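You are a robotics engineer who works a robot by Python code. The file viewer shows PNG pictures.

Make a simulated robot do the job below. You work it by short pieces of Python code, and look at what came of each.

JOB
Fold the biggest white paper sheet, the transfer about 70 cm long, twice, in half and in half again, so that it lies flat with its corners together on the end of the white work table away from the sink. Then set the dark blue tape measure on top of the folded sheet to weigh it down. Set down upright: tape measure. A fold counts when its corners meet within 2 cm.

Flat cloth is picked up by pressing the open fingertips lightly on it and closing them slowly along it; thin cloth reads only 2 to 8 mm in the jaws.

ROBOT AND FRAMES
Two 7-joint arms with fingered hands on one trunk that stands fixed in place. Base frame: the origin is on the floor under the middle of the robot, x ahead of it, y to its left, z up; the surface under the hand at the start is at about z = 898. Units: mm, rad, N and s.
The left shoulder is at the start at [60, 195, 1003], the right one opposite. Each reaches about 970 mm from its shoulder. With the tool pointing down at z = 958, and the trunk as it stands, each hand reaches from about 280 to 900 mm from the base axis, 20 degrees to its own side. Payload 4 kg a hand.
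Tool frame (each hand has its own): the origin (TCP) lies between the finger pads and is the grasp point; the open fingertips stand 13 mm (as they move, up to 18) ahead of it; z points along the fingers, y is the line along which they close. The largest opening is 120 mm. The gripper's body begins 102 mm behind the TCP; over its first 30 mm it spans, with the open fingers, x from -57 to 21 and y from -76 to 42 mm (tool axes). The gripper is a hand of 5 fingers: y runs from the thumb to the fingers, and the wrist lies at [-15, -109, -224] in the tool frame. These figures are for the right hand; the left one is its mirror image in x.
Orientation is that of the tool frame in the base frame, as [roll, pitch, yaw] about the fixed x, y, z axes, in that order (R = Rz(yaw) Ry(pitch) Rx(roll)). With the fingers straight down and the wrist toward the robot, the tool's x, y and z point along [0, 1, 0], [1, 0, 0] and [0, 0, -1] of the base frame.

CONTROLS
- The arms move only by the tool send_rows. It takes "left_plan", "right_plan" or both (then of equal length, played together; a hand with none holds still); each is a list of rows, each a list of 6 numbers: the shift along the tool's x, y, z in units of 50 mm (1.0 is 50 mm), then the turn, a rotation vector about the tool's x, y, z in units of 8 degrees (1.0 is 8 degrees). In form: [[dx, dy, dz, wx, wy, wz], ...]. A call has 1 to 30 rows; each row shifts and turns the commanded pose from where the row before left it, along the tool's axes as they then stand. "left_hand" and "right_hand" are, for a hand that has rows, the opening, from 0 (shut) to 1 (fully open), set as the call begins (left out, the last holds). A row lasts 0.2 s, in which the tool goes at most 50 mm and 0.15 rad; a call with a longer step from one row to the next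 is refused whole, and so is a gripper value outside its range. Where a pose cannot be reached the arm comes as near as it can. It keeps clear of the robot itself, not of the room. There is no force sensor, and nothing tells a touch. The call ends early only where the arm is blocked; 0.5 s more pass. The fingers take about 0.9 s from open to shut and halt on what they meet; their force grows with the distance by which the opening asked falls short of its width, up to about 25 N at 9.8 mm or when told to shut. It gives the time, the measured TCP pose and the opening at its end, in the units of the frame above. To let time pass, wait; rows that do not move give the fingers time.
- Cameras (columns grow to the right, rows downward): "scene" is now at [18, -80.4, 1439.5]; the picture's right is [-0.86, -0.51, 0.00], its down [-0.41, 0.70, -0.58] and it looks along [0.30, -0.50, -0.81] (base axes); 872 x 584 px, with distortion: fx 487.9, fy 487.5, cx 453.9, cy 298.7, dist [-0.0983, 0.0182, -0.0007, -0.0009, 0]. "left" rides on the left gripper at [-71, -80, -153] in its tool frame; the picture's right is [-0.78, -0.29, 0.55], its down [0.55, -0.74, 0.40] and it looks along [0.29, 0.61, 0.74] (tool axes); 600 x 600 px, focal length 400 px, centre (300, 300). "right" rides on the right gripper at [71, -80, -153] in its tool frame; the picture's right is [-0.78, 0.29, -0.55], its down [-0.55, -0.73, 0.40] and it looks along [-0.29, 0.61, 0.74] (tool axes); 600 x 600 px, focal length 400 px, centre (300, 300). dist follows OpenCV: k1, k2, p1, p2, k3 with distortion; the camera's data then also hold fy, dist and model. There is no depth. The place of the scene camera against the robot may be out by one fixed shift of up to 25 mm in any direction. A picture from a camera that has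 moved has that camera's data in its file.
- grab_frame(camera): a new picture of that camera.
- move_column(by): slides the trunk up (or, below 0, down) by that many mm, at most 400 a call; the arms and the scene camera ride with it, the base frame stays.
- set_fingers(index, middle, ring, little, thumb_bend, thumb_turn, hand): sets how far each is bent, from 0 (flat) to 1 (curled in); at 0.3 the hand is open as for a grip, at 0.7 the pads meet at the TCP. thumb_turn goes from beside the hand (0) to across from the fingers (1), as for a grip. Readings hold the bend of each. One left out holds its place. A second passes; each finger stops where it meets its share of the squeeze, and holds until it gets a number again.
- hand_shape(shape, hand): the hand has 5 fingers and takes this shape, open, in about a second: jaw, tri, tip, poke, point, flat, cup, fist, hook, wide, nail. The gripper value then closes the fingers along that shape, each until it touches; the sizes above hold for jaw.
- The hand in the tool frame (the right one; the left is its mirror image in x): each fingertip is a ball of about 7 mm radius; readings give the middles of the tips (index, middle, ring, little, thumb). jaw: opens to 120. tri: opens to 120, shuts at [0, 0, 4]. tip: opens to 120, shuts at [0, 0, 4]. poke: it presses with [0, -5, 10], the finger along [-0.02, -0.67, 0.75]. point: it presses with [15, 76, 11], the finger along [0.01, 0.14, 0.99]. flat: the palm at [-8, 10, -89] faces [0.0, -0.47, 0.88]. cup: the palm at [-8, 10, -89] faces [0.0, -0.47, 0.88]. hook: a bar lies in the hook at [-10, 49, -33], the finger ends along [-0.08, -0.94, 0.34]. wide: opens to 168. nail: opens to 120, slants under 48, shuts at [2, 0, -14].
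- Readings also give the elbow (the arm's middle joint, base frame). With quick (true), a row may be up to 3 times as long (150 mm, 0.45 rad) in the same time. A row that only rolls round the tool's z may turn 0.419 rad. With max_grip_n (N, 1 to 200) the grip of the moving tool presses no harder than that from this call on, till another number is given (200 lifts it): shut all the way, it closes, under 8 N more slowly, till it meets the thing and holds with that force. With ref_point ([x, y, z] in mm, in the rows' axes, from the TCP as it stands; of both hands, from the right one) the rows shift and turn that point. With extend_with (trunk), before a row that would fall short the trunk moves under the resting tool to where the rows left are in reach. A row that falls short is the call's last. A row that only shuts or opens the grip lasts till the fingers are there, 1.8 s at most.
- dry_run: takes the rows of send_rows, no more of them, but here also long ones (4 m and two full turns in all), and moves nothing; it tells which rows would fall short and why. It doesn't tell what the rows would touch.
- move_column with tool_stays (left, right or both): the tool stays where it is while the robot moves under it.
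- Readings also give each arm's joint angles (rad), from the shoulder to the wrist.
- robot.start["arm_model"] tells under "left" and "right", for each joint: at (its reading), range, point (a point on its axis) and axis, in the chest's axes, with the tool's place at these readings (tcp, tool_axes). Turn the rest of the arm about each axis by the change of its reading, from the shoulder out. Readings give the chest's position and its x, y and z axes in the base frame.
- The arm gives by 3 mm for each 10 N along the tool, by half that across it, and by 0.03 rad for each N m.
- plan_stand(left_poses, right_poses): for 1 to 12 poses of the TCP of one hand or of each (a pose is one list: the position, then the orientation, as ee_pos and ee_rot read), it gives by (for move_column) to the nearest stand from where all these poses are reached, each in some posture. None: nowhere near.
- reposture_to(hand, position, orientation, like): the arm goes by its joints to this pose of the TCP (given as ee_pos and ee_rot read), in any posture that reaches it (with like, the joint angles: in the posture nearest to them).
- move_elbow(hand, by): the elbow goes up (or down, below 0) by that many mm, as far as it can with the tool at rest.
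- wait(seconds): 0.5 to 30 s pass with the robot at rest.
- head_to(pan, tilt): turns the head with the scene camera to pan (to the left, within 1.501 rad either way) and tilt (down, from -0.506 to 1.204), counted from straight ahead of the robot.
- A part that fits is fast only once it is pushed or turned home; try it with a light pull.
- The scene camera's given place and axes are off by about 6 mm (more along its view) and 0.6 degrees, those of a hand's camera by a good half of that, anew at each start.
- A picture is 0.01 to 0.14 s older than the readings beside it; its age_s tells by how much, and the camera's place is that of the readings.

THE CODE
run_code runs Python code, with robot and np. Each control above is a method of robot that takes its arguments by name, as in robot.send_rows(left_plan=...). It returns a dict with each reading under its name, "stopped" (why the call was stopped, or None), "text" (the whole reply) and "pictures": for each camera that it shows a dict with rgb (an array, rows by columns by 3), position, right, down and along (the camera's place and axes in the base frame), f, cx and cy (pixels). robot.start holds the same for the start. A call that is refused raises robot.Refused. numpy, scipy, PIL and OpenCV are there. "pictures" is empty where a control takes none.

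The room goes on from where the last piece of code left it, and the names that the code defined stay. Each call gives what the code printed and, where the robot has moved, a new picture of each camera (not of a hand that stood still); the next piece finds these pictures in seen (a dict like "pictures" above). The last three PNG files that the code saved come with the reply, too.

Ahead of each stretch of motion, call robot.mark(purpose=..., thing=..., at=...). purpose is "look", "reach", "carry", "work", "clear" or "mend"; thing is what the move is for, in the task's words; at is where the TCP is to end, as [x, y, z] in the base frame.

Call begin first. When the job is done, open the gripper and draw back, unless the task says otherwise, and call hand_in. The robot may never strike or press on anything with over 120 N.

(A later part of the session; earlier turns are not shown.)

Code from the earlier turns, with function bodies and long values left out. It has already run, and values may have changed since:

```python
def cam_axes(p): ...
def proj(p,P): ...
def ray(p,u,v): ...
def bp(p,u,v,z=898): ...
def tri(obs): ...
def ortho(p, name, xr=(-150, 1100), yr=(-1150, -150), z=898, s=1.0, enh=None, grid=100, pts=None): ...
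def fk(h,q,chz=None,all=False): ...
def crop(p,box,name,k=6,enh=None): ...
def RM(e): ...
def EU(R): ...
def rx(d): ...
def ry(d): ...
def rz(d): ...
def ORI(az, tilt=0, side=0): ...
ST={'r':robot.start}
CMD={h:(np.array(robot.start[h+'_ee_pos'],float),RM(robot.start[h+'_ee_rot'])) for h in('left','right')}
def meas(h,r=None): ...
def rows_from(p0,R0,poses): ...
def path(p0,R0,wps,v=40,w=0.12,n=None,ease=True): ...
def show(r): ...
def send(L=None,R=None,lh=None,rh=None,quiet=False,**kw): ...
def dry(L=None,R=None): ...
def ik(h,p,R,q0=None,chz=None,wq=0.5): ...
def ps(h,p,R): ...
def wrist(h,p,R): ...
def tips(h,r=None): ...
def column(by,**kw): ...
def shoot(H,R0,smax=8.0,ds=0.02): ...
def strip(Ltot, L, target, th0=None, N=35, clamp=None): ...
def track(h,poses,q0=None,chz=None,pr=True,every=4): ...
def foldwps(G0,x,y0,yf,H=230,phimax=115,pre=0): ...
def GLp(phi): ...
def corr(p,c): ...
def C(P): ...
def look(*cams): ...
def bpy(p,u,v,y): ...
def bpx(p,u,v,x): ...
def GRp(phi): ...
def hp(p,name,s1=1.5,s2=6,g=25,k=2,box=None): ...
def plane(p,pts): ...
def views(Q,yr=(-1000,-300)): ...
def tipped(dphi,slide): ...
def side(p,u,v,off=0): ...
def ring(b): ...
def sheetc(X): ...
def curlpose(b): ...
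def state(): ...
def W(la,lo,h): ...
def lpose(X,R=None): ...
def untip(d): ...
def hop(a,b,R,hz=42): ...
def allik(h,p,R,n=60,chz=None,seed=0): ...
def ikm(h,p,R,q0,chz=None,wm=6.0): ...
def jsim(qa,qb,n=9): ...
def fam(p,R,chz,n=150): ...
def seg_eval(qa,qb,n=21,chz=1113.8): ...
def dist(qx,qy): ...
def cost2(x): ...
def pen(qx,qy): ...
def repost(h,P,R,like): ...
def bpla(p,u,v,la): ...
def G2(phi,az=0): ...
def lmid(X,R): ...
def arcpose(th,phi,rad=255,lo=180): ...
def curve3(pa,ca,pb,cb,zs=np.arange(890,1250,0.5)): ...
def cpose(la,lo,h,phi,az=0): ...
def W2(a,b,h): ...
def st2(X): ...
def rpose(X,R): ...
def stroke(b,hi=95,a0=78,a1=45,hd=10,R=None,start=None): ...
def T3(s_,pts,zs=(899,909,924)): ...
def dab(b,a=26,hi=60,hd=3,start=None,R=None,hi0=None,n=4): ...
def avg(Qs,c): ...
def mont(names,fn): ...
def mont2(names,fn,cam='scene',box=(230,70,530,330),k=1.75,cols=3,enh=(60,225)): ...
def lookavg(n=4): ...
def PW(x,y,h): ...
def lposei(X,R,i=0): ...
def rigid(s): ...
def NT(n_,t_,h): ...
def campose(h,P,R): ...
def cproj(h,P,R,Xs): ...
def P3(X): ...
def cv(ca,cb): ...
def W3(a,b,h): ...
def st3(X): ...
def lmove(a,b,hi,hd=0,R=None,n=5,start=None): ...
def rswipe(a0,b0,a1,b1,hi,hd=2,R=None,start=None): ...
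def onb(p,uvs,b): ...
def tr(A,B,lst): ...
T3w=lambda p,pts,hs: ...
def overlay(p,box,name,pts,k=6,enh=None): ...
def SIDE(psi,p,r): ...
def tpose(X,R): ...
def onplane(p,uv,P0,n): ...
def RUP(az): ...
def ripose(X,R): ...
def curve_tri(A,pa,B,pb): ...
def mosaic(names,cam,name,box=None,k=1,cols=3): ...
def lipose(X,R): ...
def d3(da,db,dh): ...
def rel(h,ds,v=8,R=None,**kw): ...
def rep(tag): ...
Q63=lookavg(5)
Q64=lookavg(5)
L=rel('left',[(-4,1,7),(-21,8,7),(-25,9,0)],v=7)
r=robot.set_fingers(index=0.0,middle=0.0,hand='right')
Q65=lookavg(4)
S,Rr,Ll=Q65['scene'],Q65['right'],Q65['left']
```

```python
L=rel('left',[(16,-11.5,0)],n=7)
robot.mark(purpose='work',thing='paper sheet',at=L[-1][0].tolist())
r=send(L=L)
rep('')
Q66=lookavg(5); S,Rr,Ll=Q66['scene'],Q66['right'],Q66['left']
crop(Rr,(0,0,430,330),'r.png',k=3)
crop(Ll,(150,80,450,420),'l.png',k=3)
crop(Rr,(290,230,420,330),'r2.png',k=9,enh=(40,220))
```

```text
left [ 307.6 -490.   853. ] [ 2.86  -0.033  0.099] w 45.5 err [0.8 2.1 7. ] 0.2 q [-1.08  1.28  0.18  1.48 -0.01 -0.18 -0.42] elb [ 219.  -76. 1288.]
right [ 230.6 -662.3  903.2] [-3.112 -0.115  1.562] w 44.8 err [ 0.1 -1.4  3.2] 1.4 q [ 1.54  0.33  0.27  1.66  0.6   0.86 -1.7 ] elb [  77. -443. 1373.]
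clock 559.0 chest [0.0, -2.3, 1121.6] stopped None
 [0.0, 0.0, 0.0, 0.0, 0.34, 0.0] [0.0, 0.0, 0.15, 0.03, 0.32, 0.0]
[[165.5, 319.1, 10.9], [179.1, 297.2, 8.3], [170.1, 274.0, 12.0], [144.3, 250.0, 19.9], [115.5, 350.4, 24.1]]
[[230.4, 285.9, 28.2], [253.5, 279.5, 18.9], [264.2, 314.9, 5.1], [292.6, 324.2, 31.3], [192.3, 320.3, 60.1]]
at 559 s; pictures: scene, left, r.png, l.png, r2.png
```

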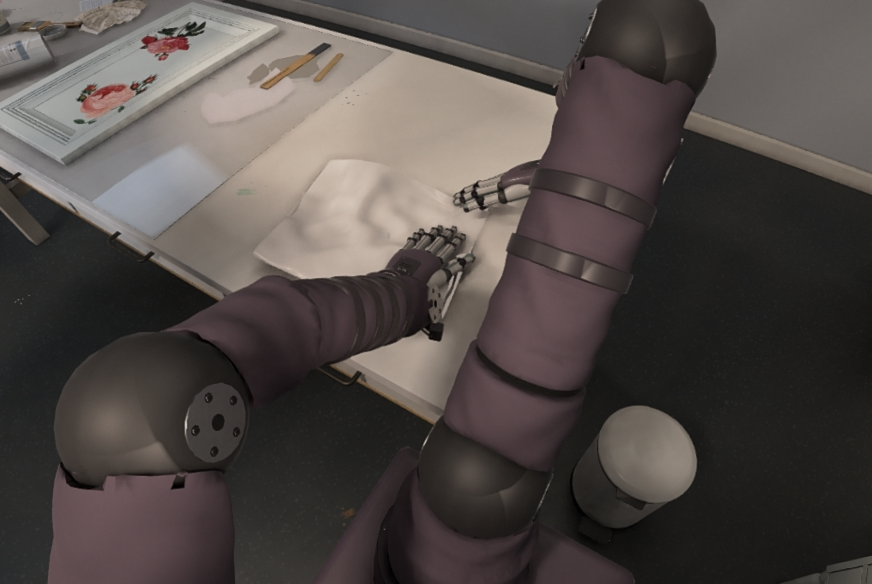

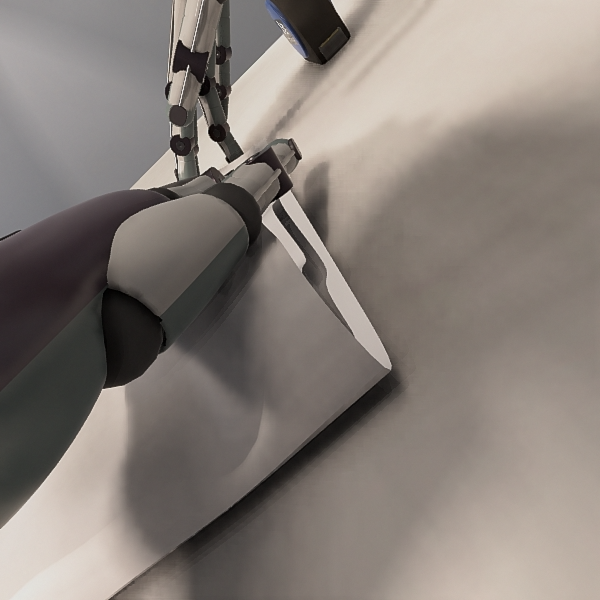

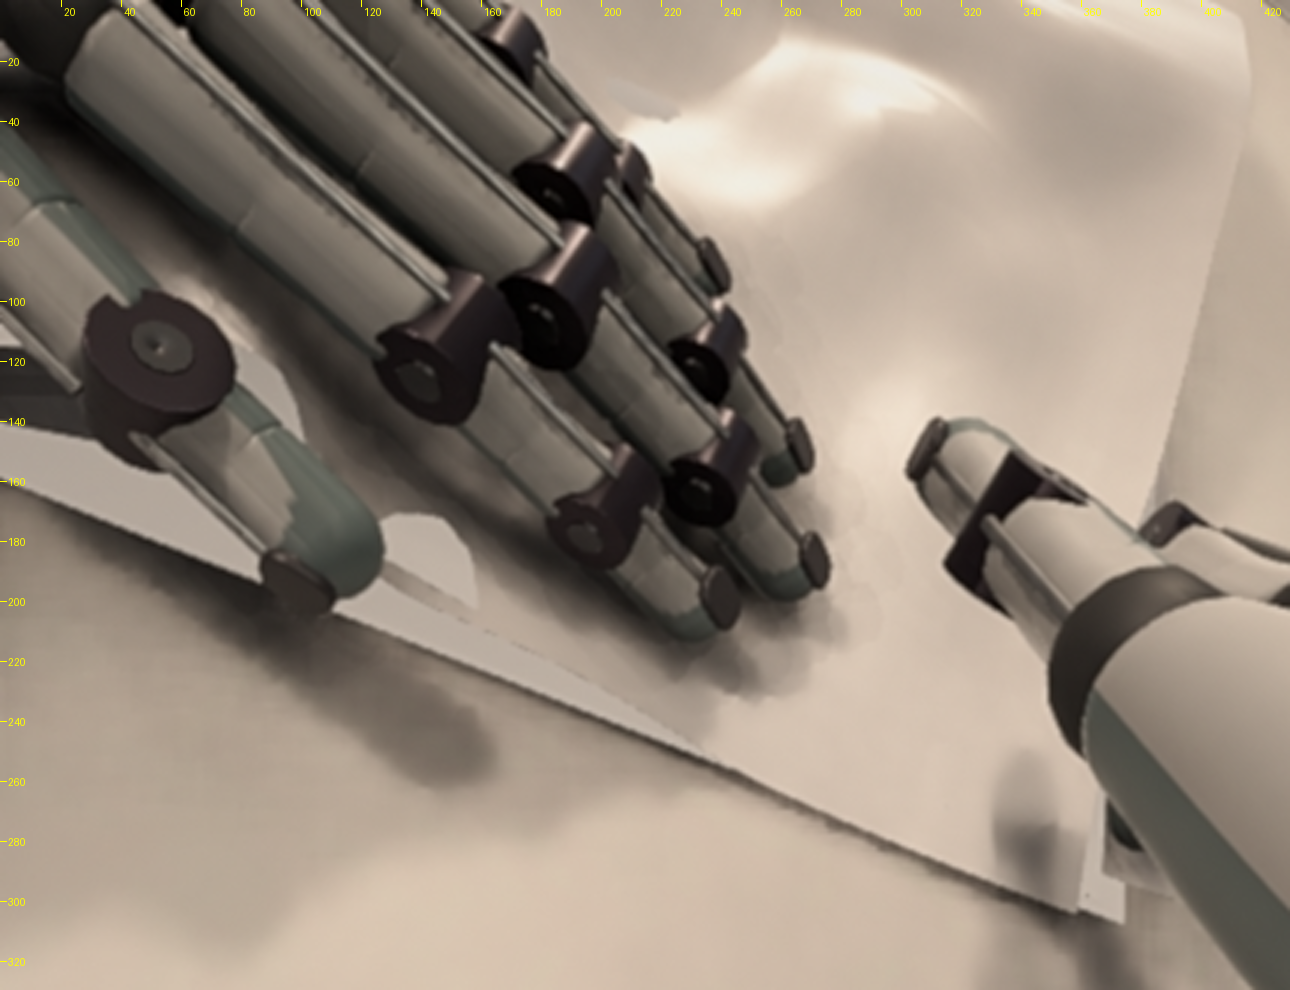

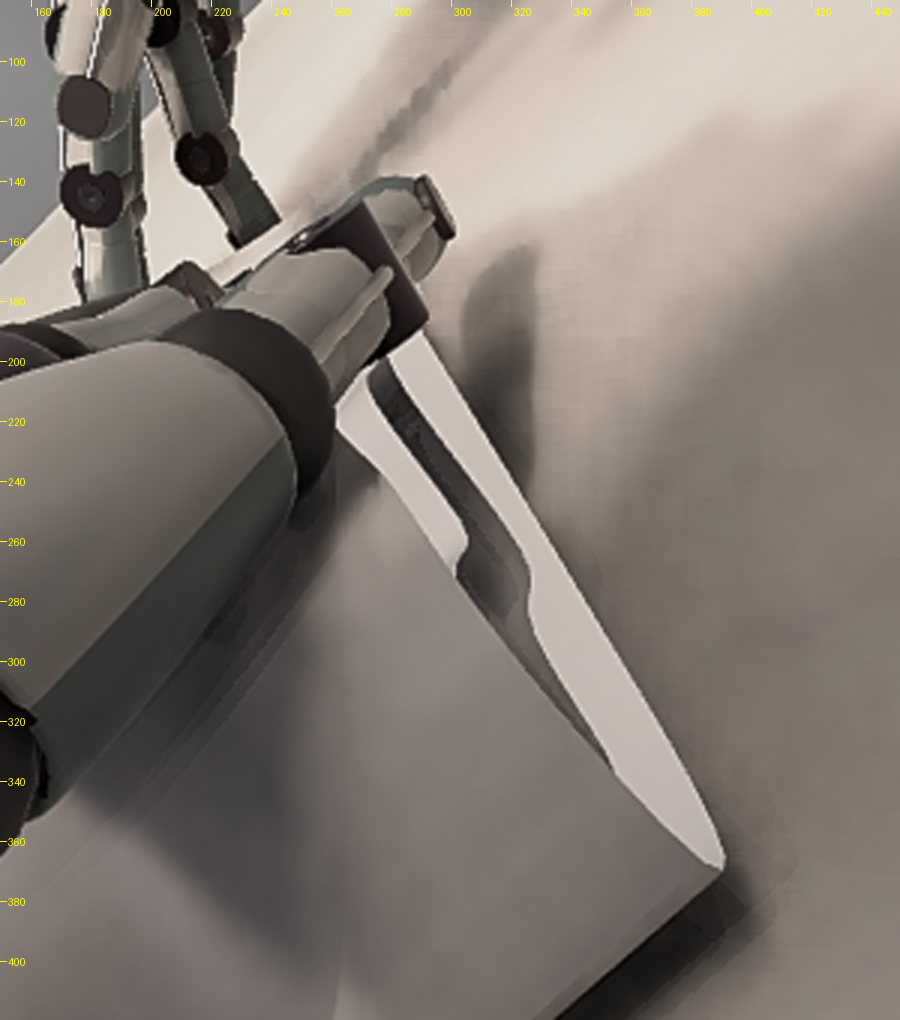

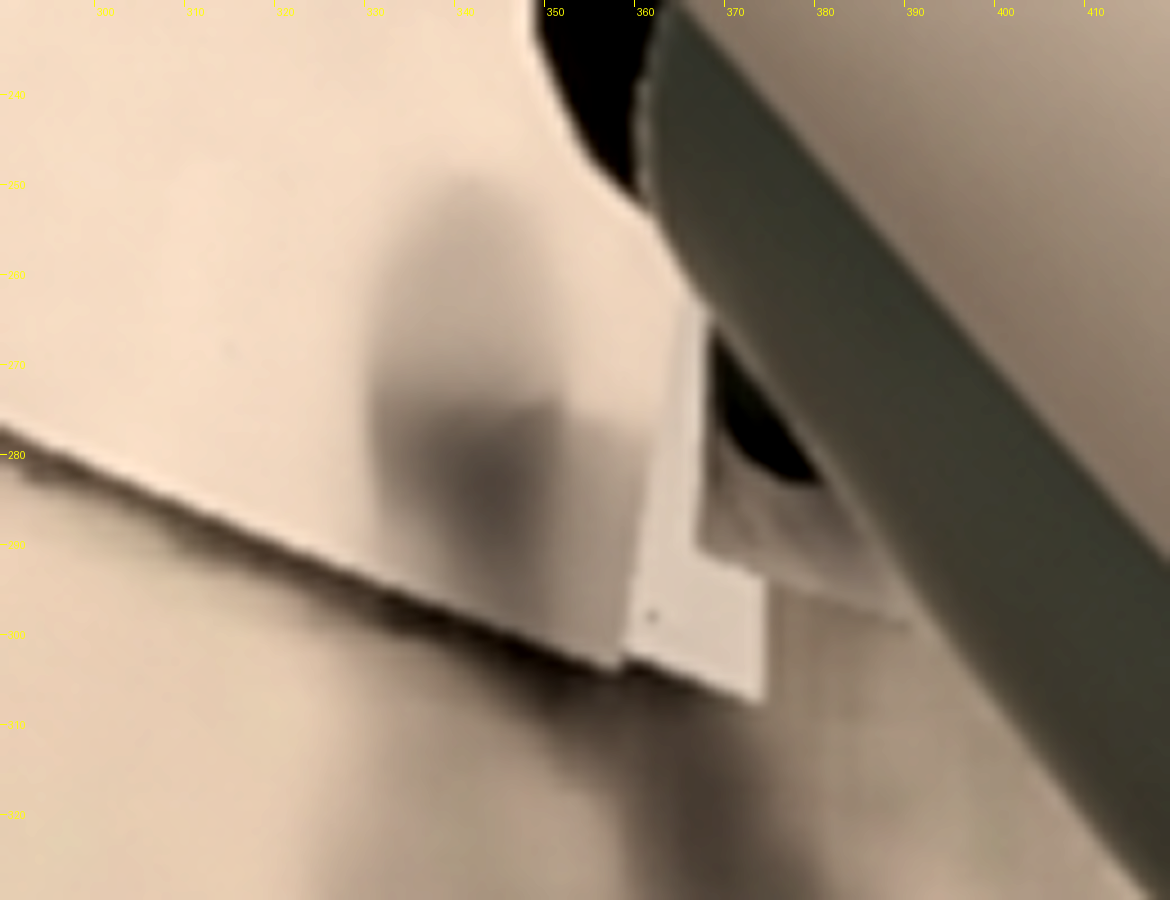

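```python
T3w(Rr,[('B1c',(374,307.5)),('T1c',(391,299)),('T2c',(366,299.5)),('B2c',(358,304))],[0,2,4,8])
L=rel('left',[(9.5,-8,-0.5)],n=5)
robot.mark(purpose='work',thing='paper sheet',at=L[-1][0].tolist())
r=send(L=L)
rep('')
Q67=lookavg(5); S,Rr,Ll=Q67['scene'],Q67['right'],Q67['left']
crop(S,(235,100,540,360),'s.png',k=4)
crop(Ll,(150,80,450,420),'l.png',k=3)
crop(Rr,(290,230,420,330),'r2.png',k=9,enh=(40,220))
```

```text
B1c [[263.0, 339.0, 0.0], [262.0, 340.0, 2.0], [261.0, 342.0, 4.0], [258.0, 345.0, 8.0]]
T1c [[275.0, 328.0, 0.0], [274.0, 329.0, 2.0], [272.0, 331.0, 4.0], [269.0, 334.0, 8.0]]
T2c [[258.0, 336.0, 0.0], [256.0, 337.0, 2.0], [255.0, 339.0, 4.0], [252.0, 342.0, 8.0]]
B2c [[252.0, 341.0, 0.0], [251.0, 343.0, 2.0], [250.0, 344.0, 4.0], [248.0, 347.0, 8.0]]
left [ 318.  -498.5  852.3] [ 2.86  -0.033  0.099] w 45.5 err [1.7 1.6 6.8] 0.2 q [-1.06  1.31  0.18  1.43 -0.03 -0.15 -0.42] elb [ 222.  -77. 1282.]
right [ 230.8 -662.3  903.2] [-3.112 -0.115  1.562] w 44.8 err [ 0.3 -1.4  3.2] 1.4 q [ 1.54  0.33  0.27  1.66  0.6   0.86 -1.7 ] elb [  77. -443. 1373.]
clock 560.2 chest [0.1, -2.3, 1121.6] stopped None
 [0.0, 0.0, 0.0, 0.0, 0.34, 0.0] [0.0, 0.0, 0.15, 0.03, 0.32, 0.0]
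[[175.6, 310.3, 10.2], [189.2, 288.5, 7.6], [180.3, 265.2, 11.3], [154.5, 241.3, 19.2], [125.7, 341.7, 23.4]]
[[230.4, 285.7, 28.2], [253.6, 279.3, 18.9], [264.2, 314.7, 5.1], [292.7, 324.0, 31.3], [192.4, 320.1, 60.1]]
at 560 s; pictures: scene, left, s.png, l.png, r2.png
```

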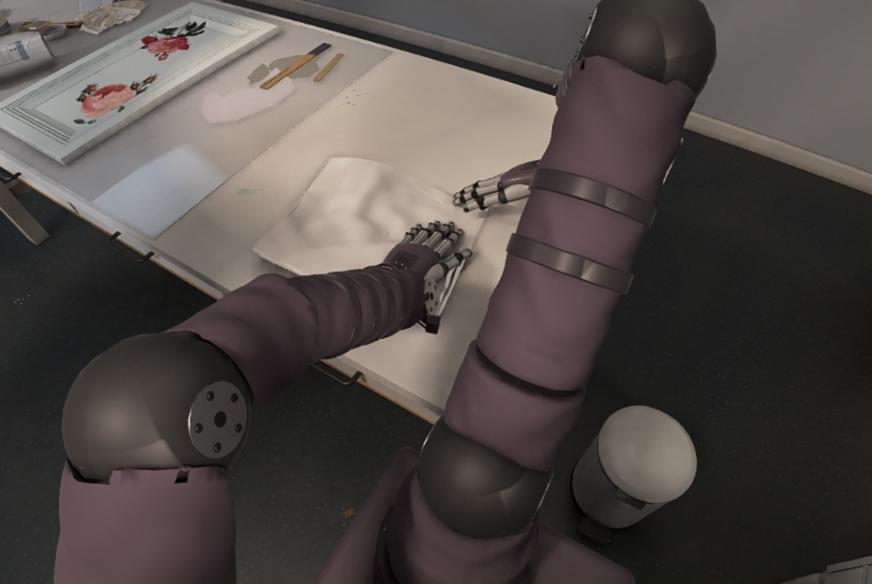

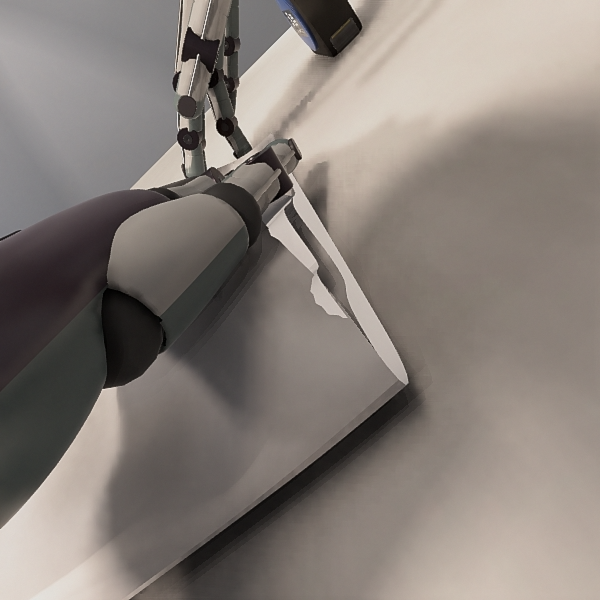

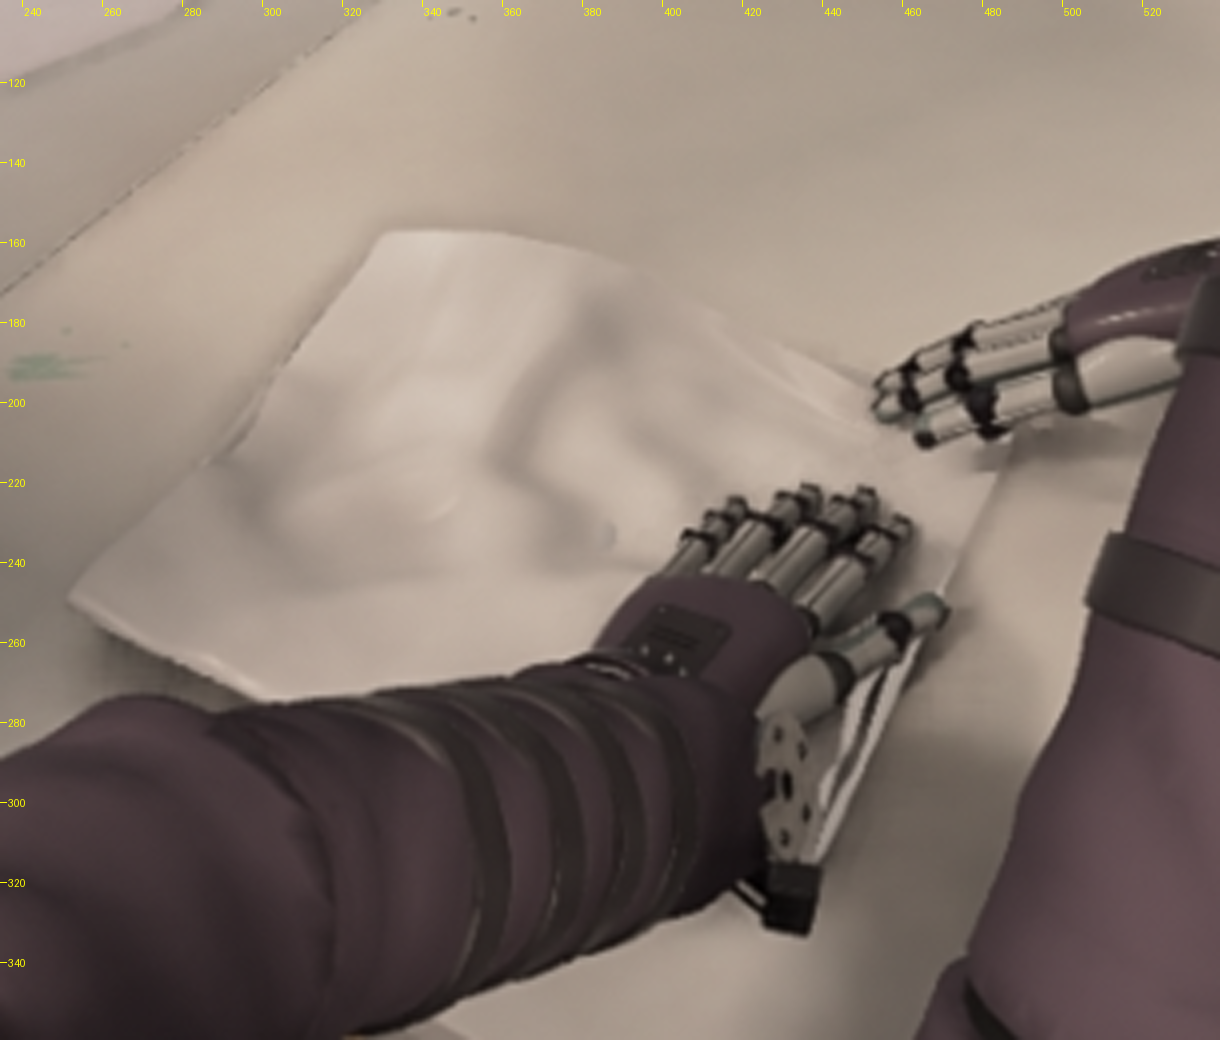

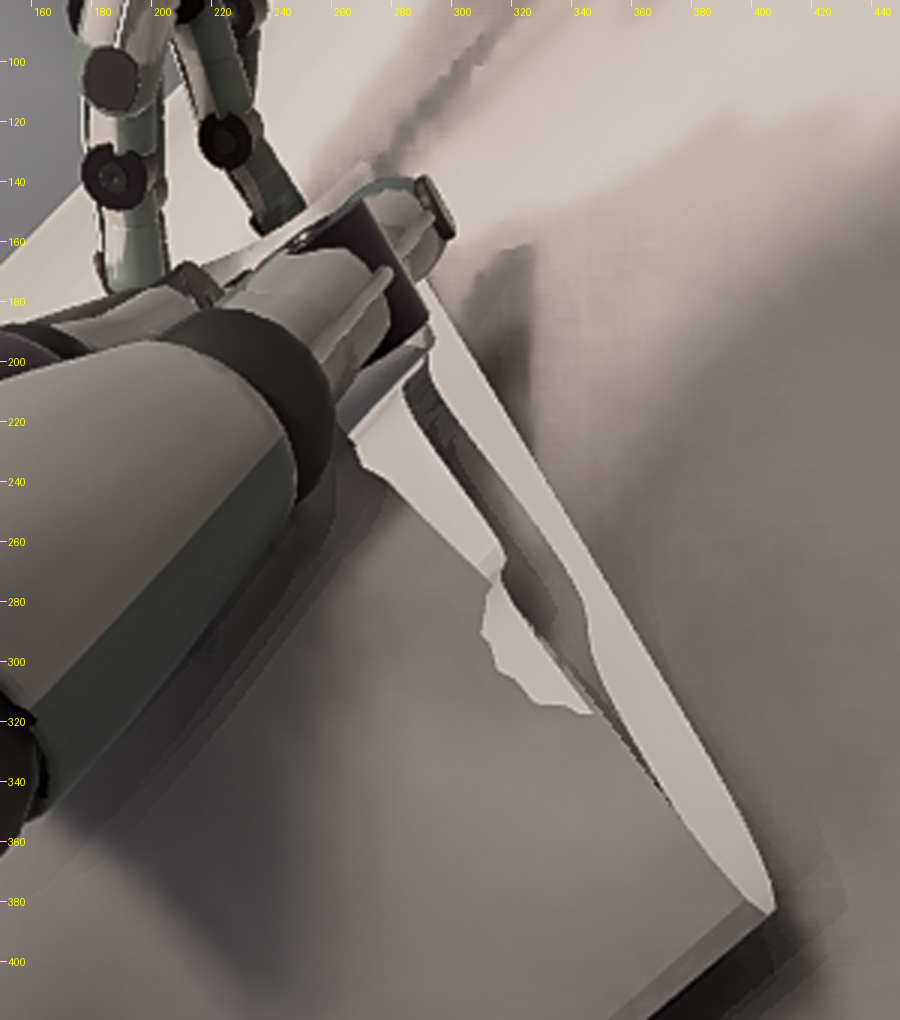

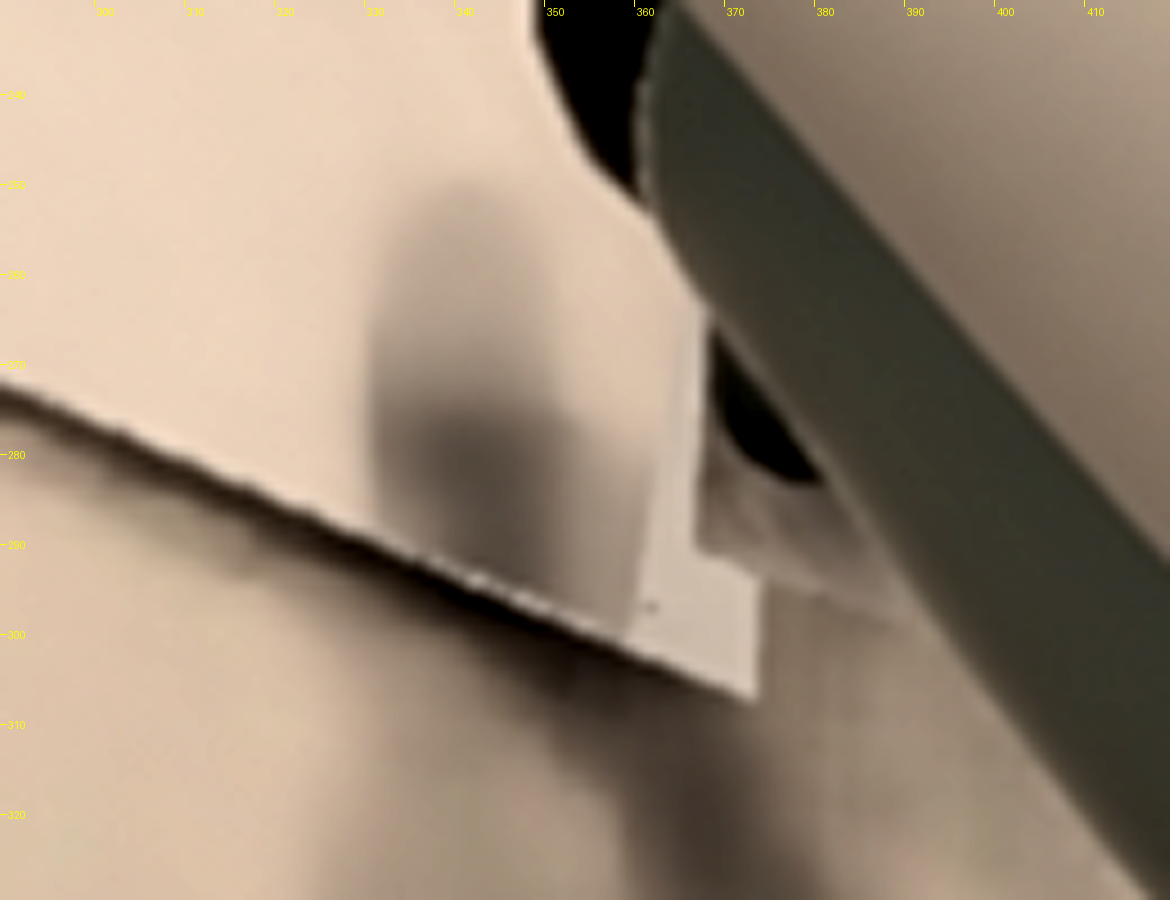

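```python
L=rel('left',[(0,0,-6.5)],n=3)
robot.mark(purpose='work',thing='paper sheet',at=L[-1][0].tolist())
r=send(L=L,quiet=True)
Rr_=rel('right',[(0.5,0,5),(9,3,17)],n=5)
robot.mark(purpose='clear',thing='paper sheet',at=Rr_[-1][0].tolist())
r=send(R=Rr_)
rep('')
Q68=lookavg(5); S,Rr,Ll=Q68['scene'],Q68['right'],Q68['left']
crop(S,(235,100,540,360),'s.png',k=4)
crop(Rr,(0,0,430,350),'r.png',k=3)
crop(Rr,(270,240,400,340),'r2.png',k=9,enh=(40,220))
```

```text
left [ 318.4 -500.2  846.3] [ 2.846 -0.033  0.1  ] w 45.9 err [ 2.1 -0.1  7.3] 0.9 q [-1.06  1.32  0.19  1.44 -0.03 -0.18 -0.42] elb [ 228.  -80. 1276.]
right [ 228.3 -669.9  915.9] [-3.089 -0.123  1.563] w 44.8 err [-0.8  0.4 -1.1] 0.1 q [ 1.52  0.32  0.26  1.62  0.56  0.9  -1.64] elb [  75. -443. 1374.]
clock 562.9 chest [0.4, -2.6, 1121.6] stopped None
 [0.0, 0.0, 0.0, 0.0, 0.34, 0.0] [0.0, 0.0, 0.17, 0.03, 0.32, 0.0]
[[176.7, 308.8, 7.1], [191.5, 288.7, 7.0], [181.4, 264.5, 6.7], [155.2, 241.1, 14.3], [126.5, 341.5, 18.2]]
[[237.3, 288.9, 38.3], [260.3, 282.6, 28.6], [270.5, 321.8, 14.3], [299.7, 327.0, 41.4], [199.8, 322.8, 71.3]]
at 563 s; pictures: scene, right, left, s.png, r.png, r2.png
```

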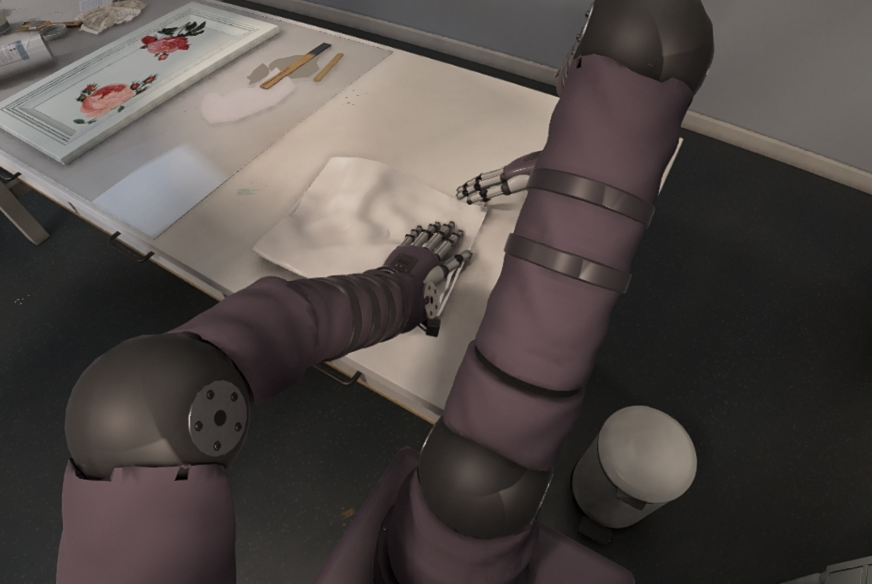

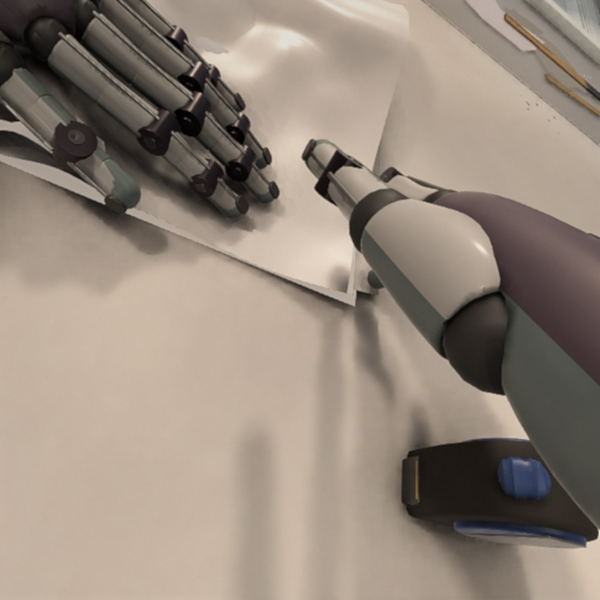

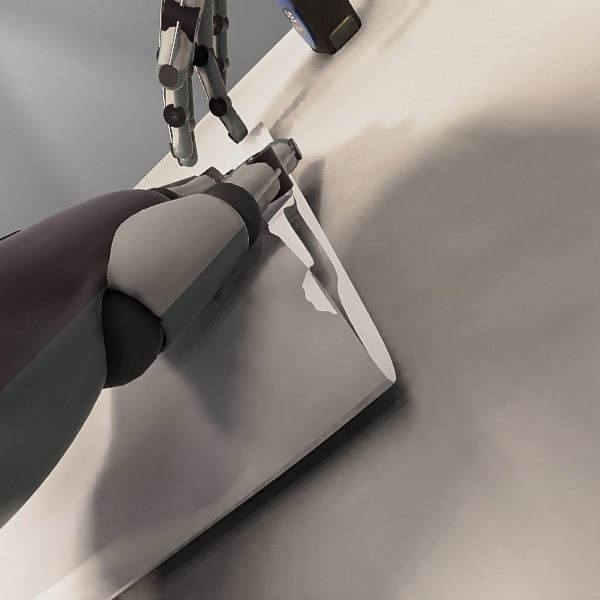

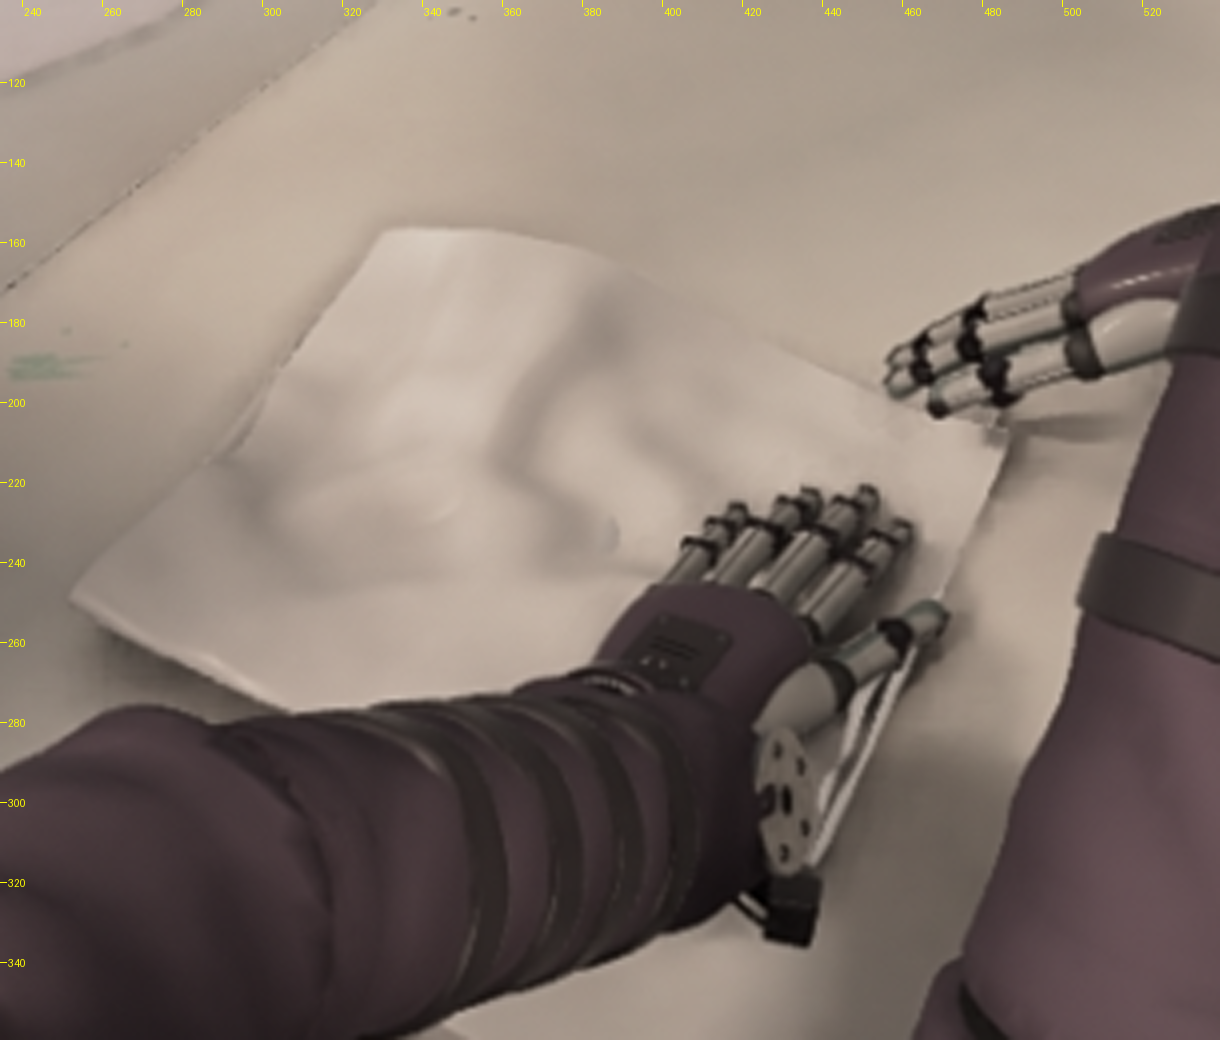

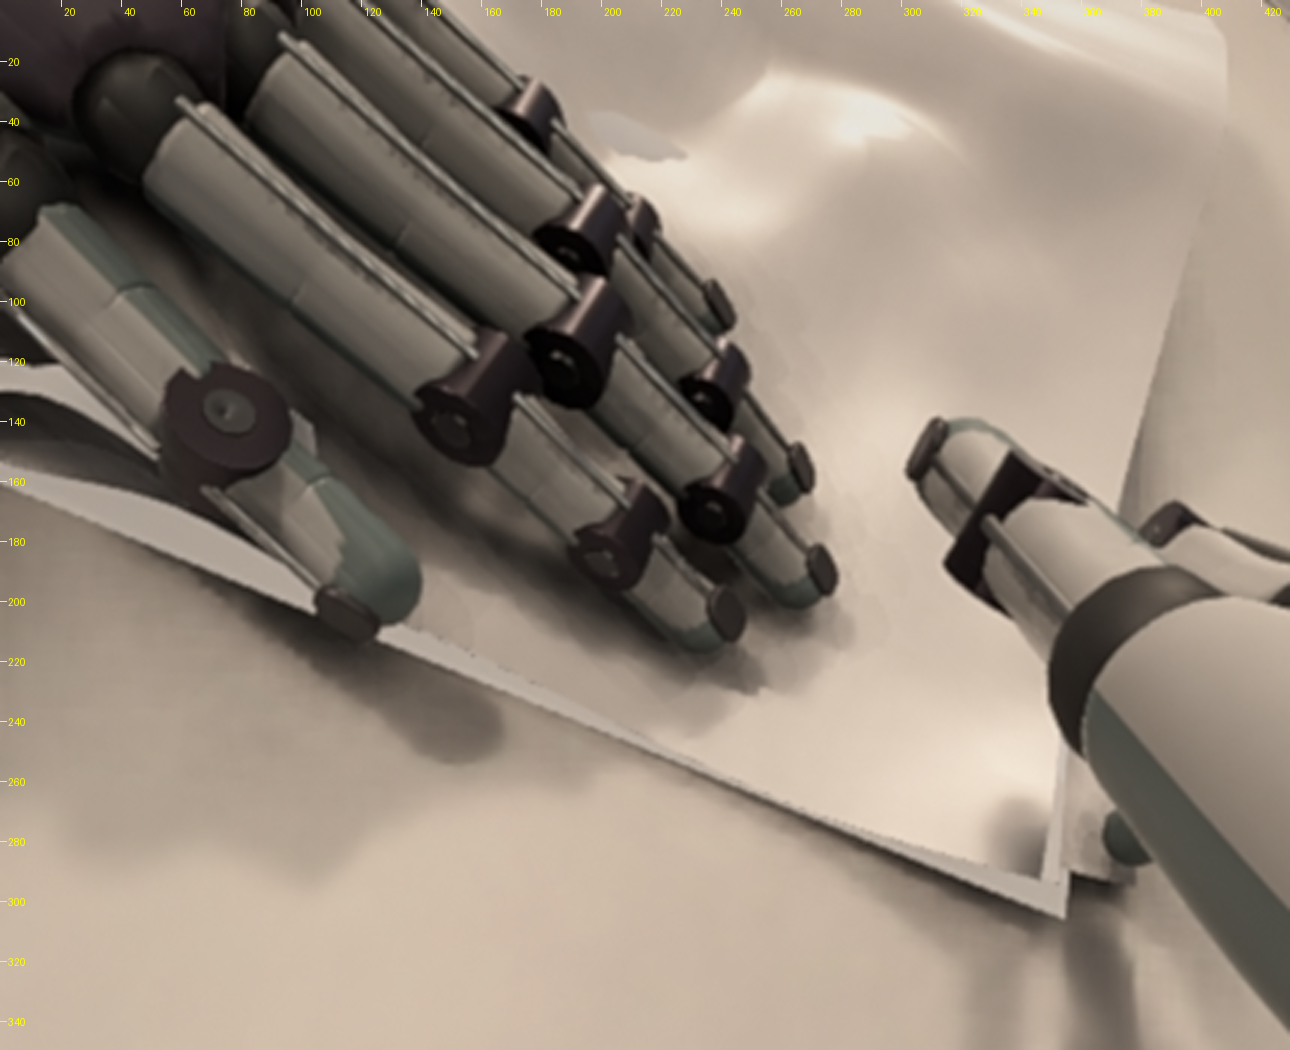

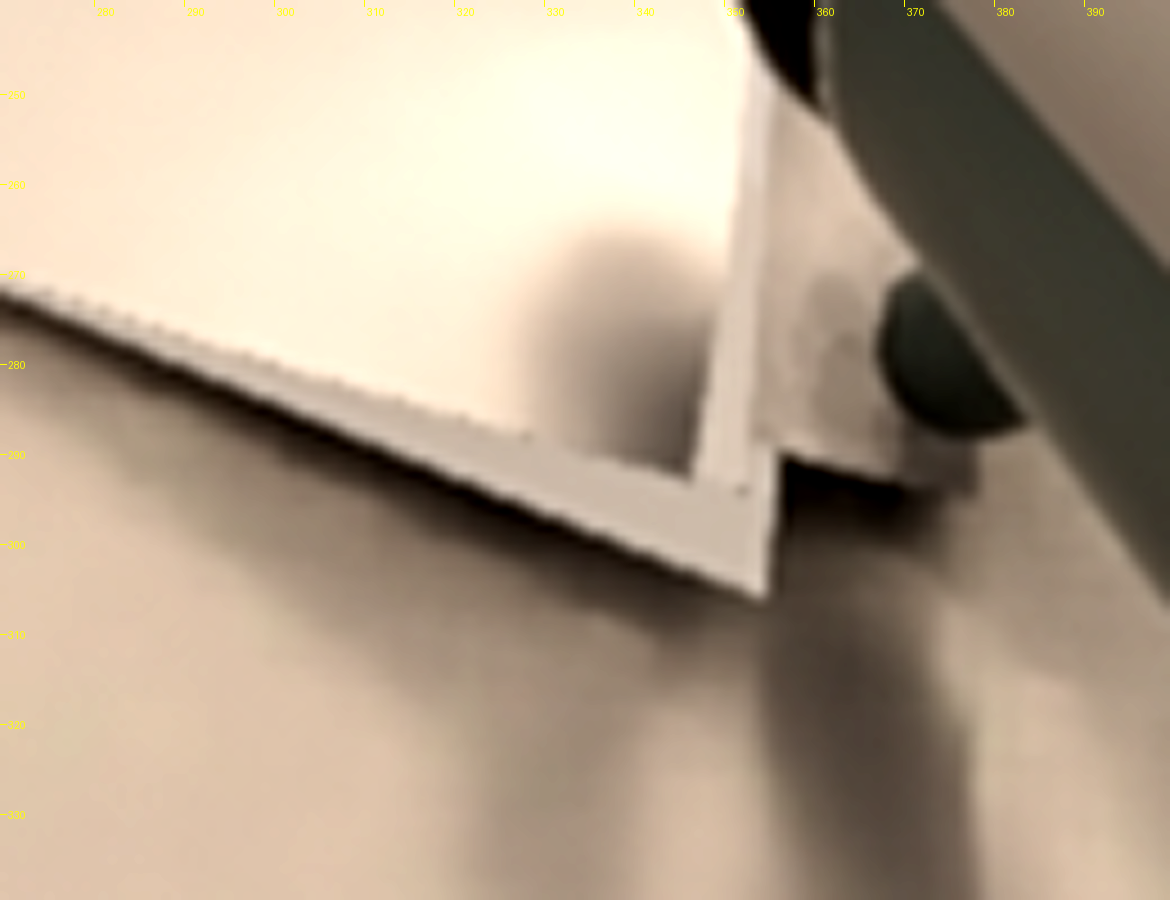

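```python
Q68=lookavg(10); S,Rr,Ll=Q68['scene'],Q68['right'],Q68['left']
T3w(Rr,[('B1c',(354.7,306)),('T1c',(378,294.5)),('T2c',(353,294.5)),('B2c',(346.5,293))],[0,2,4,6,8,12])
crop(S,(460,185,505,230),'s.png',k=20,enh=(90,220))
crop(Ll,(210,95,310,175),'l.png',k=11,enh=(100,235))
```

```text
B1c [[264.0, 338.0, 0.0], [262.0, 340.0, 2.0], [261.0, 341.0, 4.0], [260.0, 343.0, 6.0], [259.0, 344.0, 8.0], [257.0, 347.0, 12.0]]
T1c [[280.0, 323.0, 0.0], [278.0, 324.0, 2.0], [277.0, 326.0, 4.0], [276.0, 328.0, 6.0], [274.0, 329.0, 8.0], [272.0, 332.0, 12.0]]
T2c [[262.0, 331.0, 0.0], [260.0, 332.0, 2.0], [259.0, 334.0, 4.0], [258.0, 335.0, 6.0], [257.0, 337.0, 8.0], [255.0, 340.0, 12.0]]
B2c [[257.0, 332.0, 0.0], [256.0, 333.0, 2.0], [255.0, 335.0, 4.0], [254.0, 336.0, 6.0], [253.0, 338.0, 8.0], [251.0, 341.0, 12.0]]
at 563 s; pictures: s.png, l.png
```

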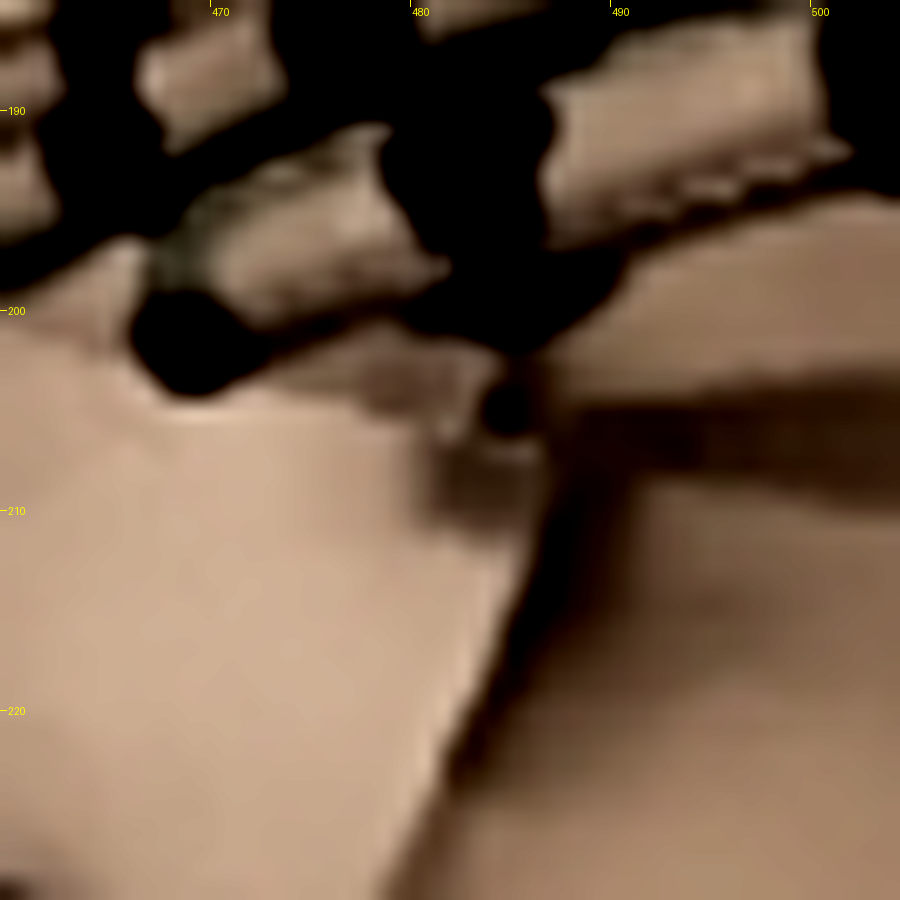

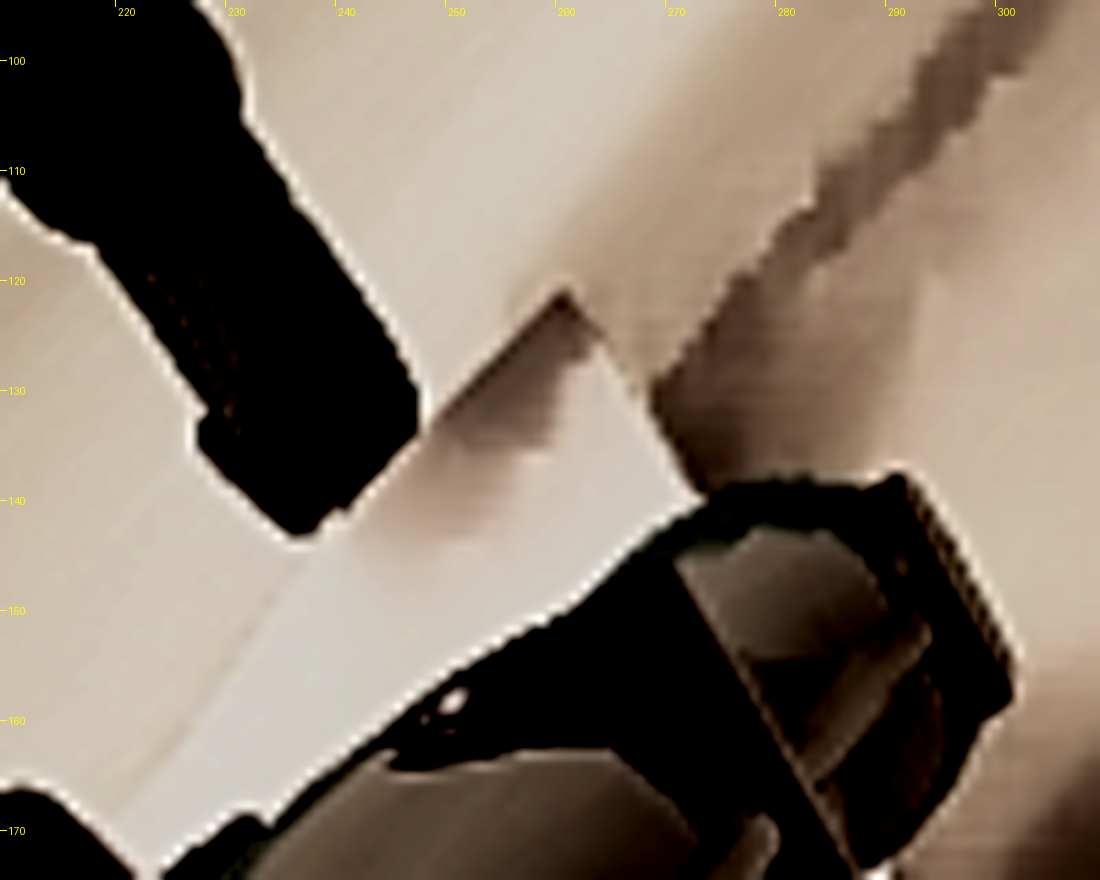

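```python
Rr_=rel('right',[(-1.5,-4,-9),(-5,1.3,-19.3)],n=6)
robot.mark(purpose='work',thing='paper sheet',at=Rr_[-1][0].tolist())
r=send(R=Rr_,quiet=True)
p,R=CMD['left']
L=path(p,R,[(p+d3(-1,0,9),R),lpose(W3(180,293,36),ORI(-85,13,2)),lpose(W3(160,300,52),ORI(-85,12,2))],v=9)
robot.mark(purpose='mend',thing='paper sheet',at=L[-1][0].tolist())
r=send(L=L)
rep('')
Q69=lookavg(5); S,Rr,Ll=Q69['scene'],Q69['right'],Q69['left']
crop(Ll,(150,80,500,480),'l.png',k=3)
crop(Rr,(0,0,430,350),'r.png',k=3)
crop(Rr,(290,230,420,330),'r2.png',k=9,enh=(40,220))
```

```text
left [ 303.1 -464.7  904. ] [ 2.928 -0.034  0.097] w 45.8 err [1.4 2.3 4.1] 0.3 q [-1.14  1.13  0.12  1.56  0.03 -0.05 -0.38] elb [ 196.  -53. 1338.]
right [ 228.9 -669.8  901.3] [-3.126 -0.11   1.566] w 44.8 err [ 1.9 -4.2  3.6] 2.2 q [ 1.55  0.34  0.27  1.64  0.61  0.87 -1.72] elb [  75. -448. 1367.]
clock 567.4 chest [0.1, -2.1, 1121.7] stopped None
 [0.0, 0.0, 0.0, 0.0, 0.34, 0.0] [0.0, 0.0, 0.16, 0.03, 0.33, 0.01]
[[143.3, 319.9, 54.2], [156.5, 298.2, 52.3], [148.3, 274.2, 56.3], [122.8, 250.4, 65.5], [94.4, 350.9, 70.9]]
[[237.0, 289.1, 27.9], [260.2, 282.5, 18.9], [270.2, 319.9, 3.5], [299.3, 327.4, 30.9], [198.8, 324.0, 59.1]]
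at 567 s; pictures: scene, right, left, l.png, r.png, r2.png
```

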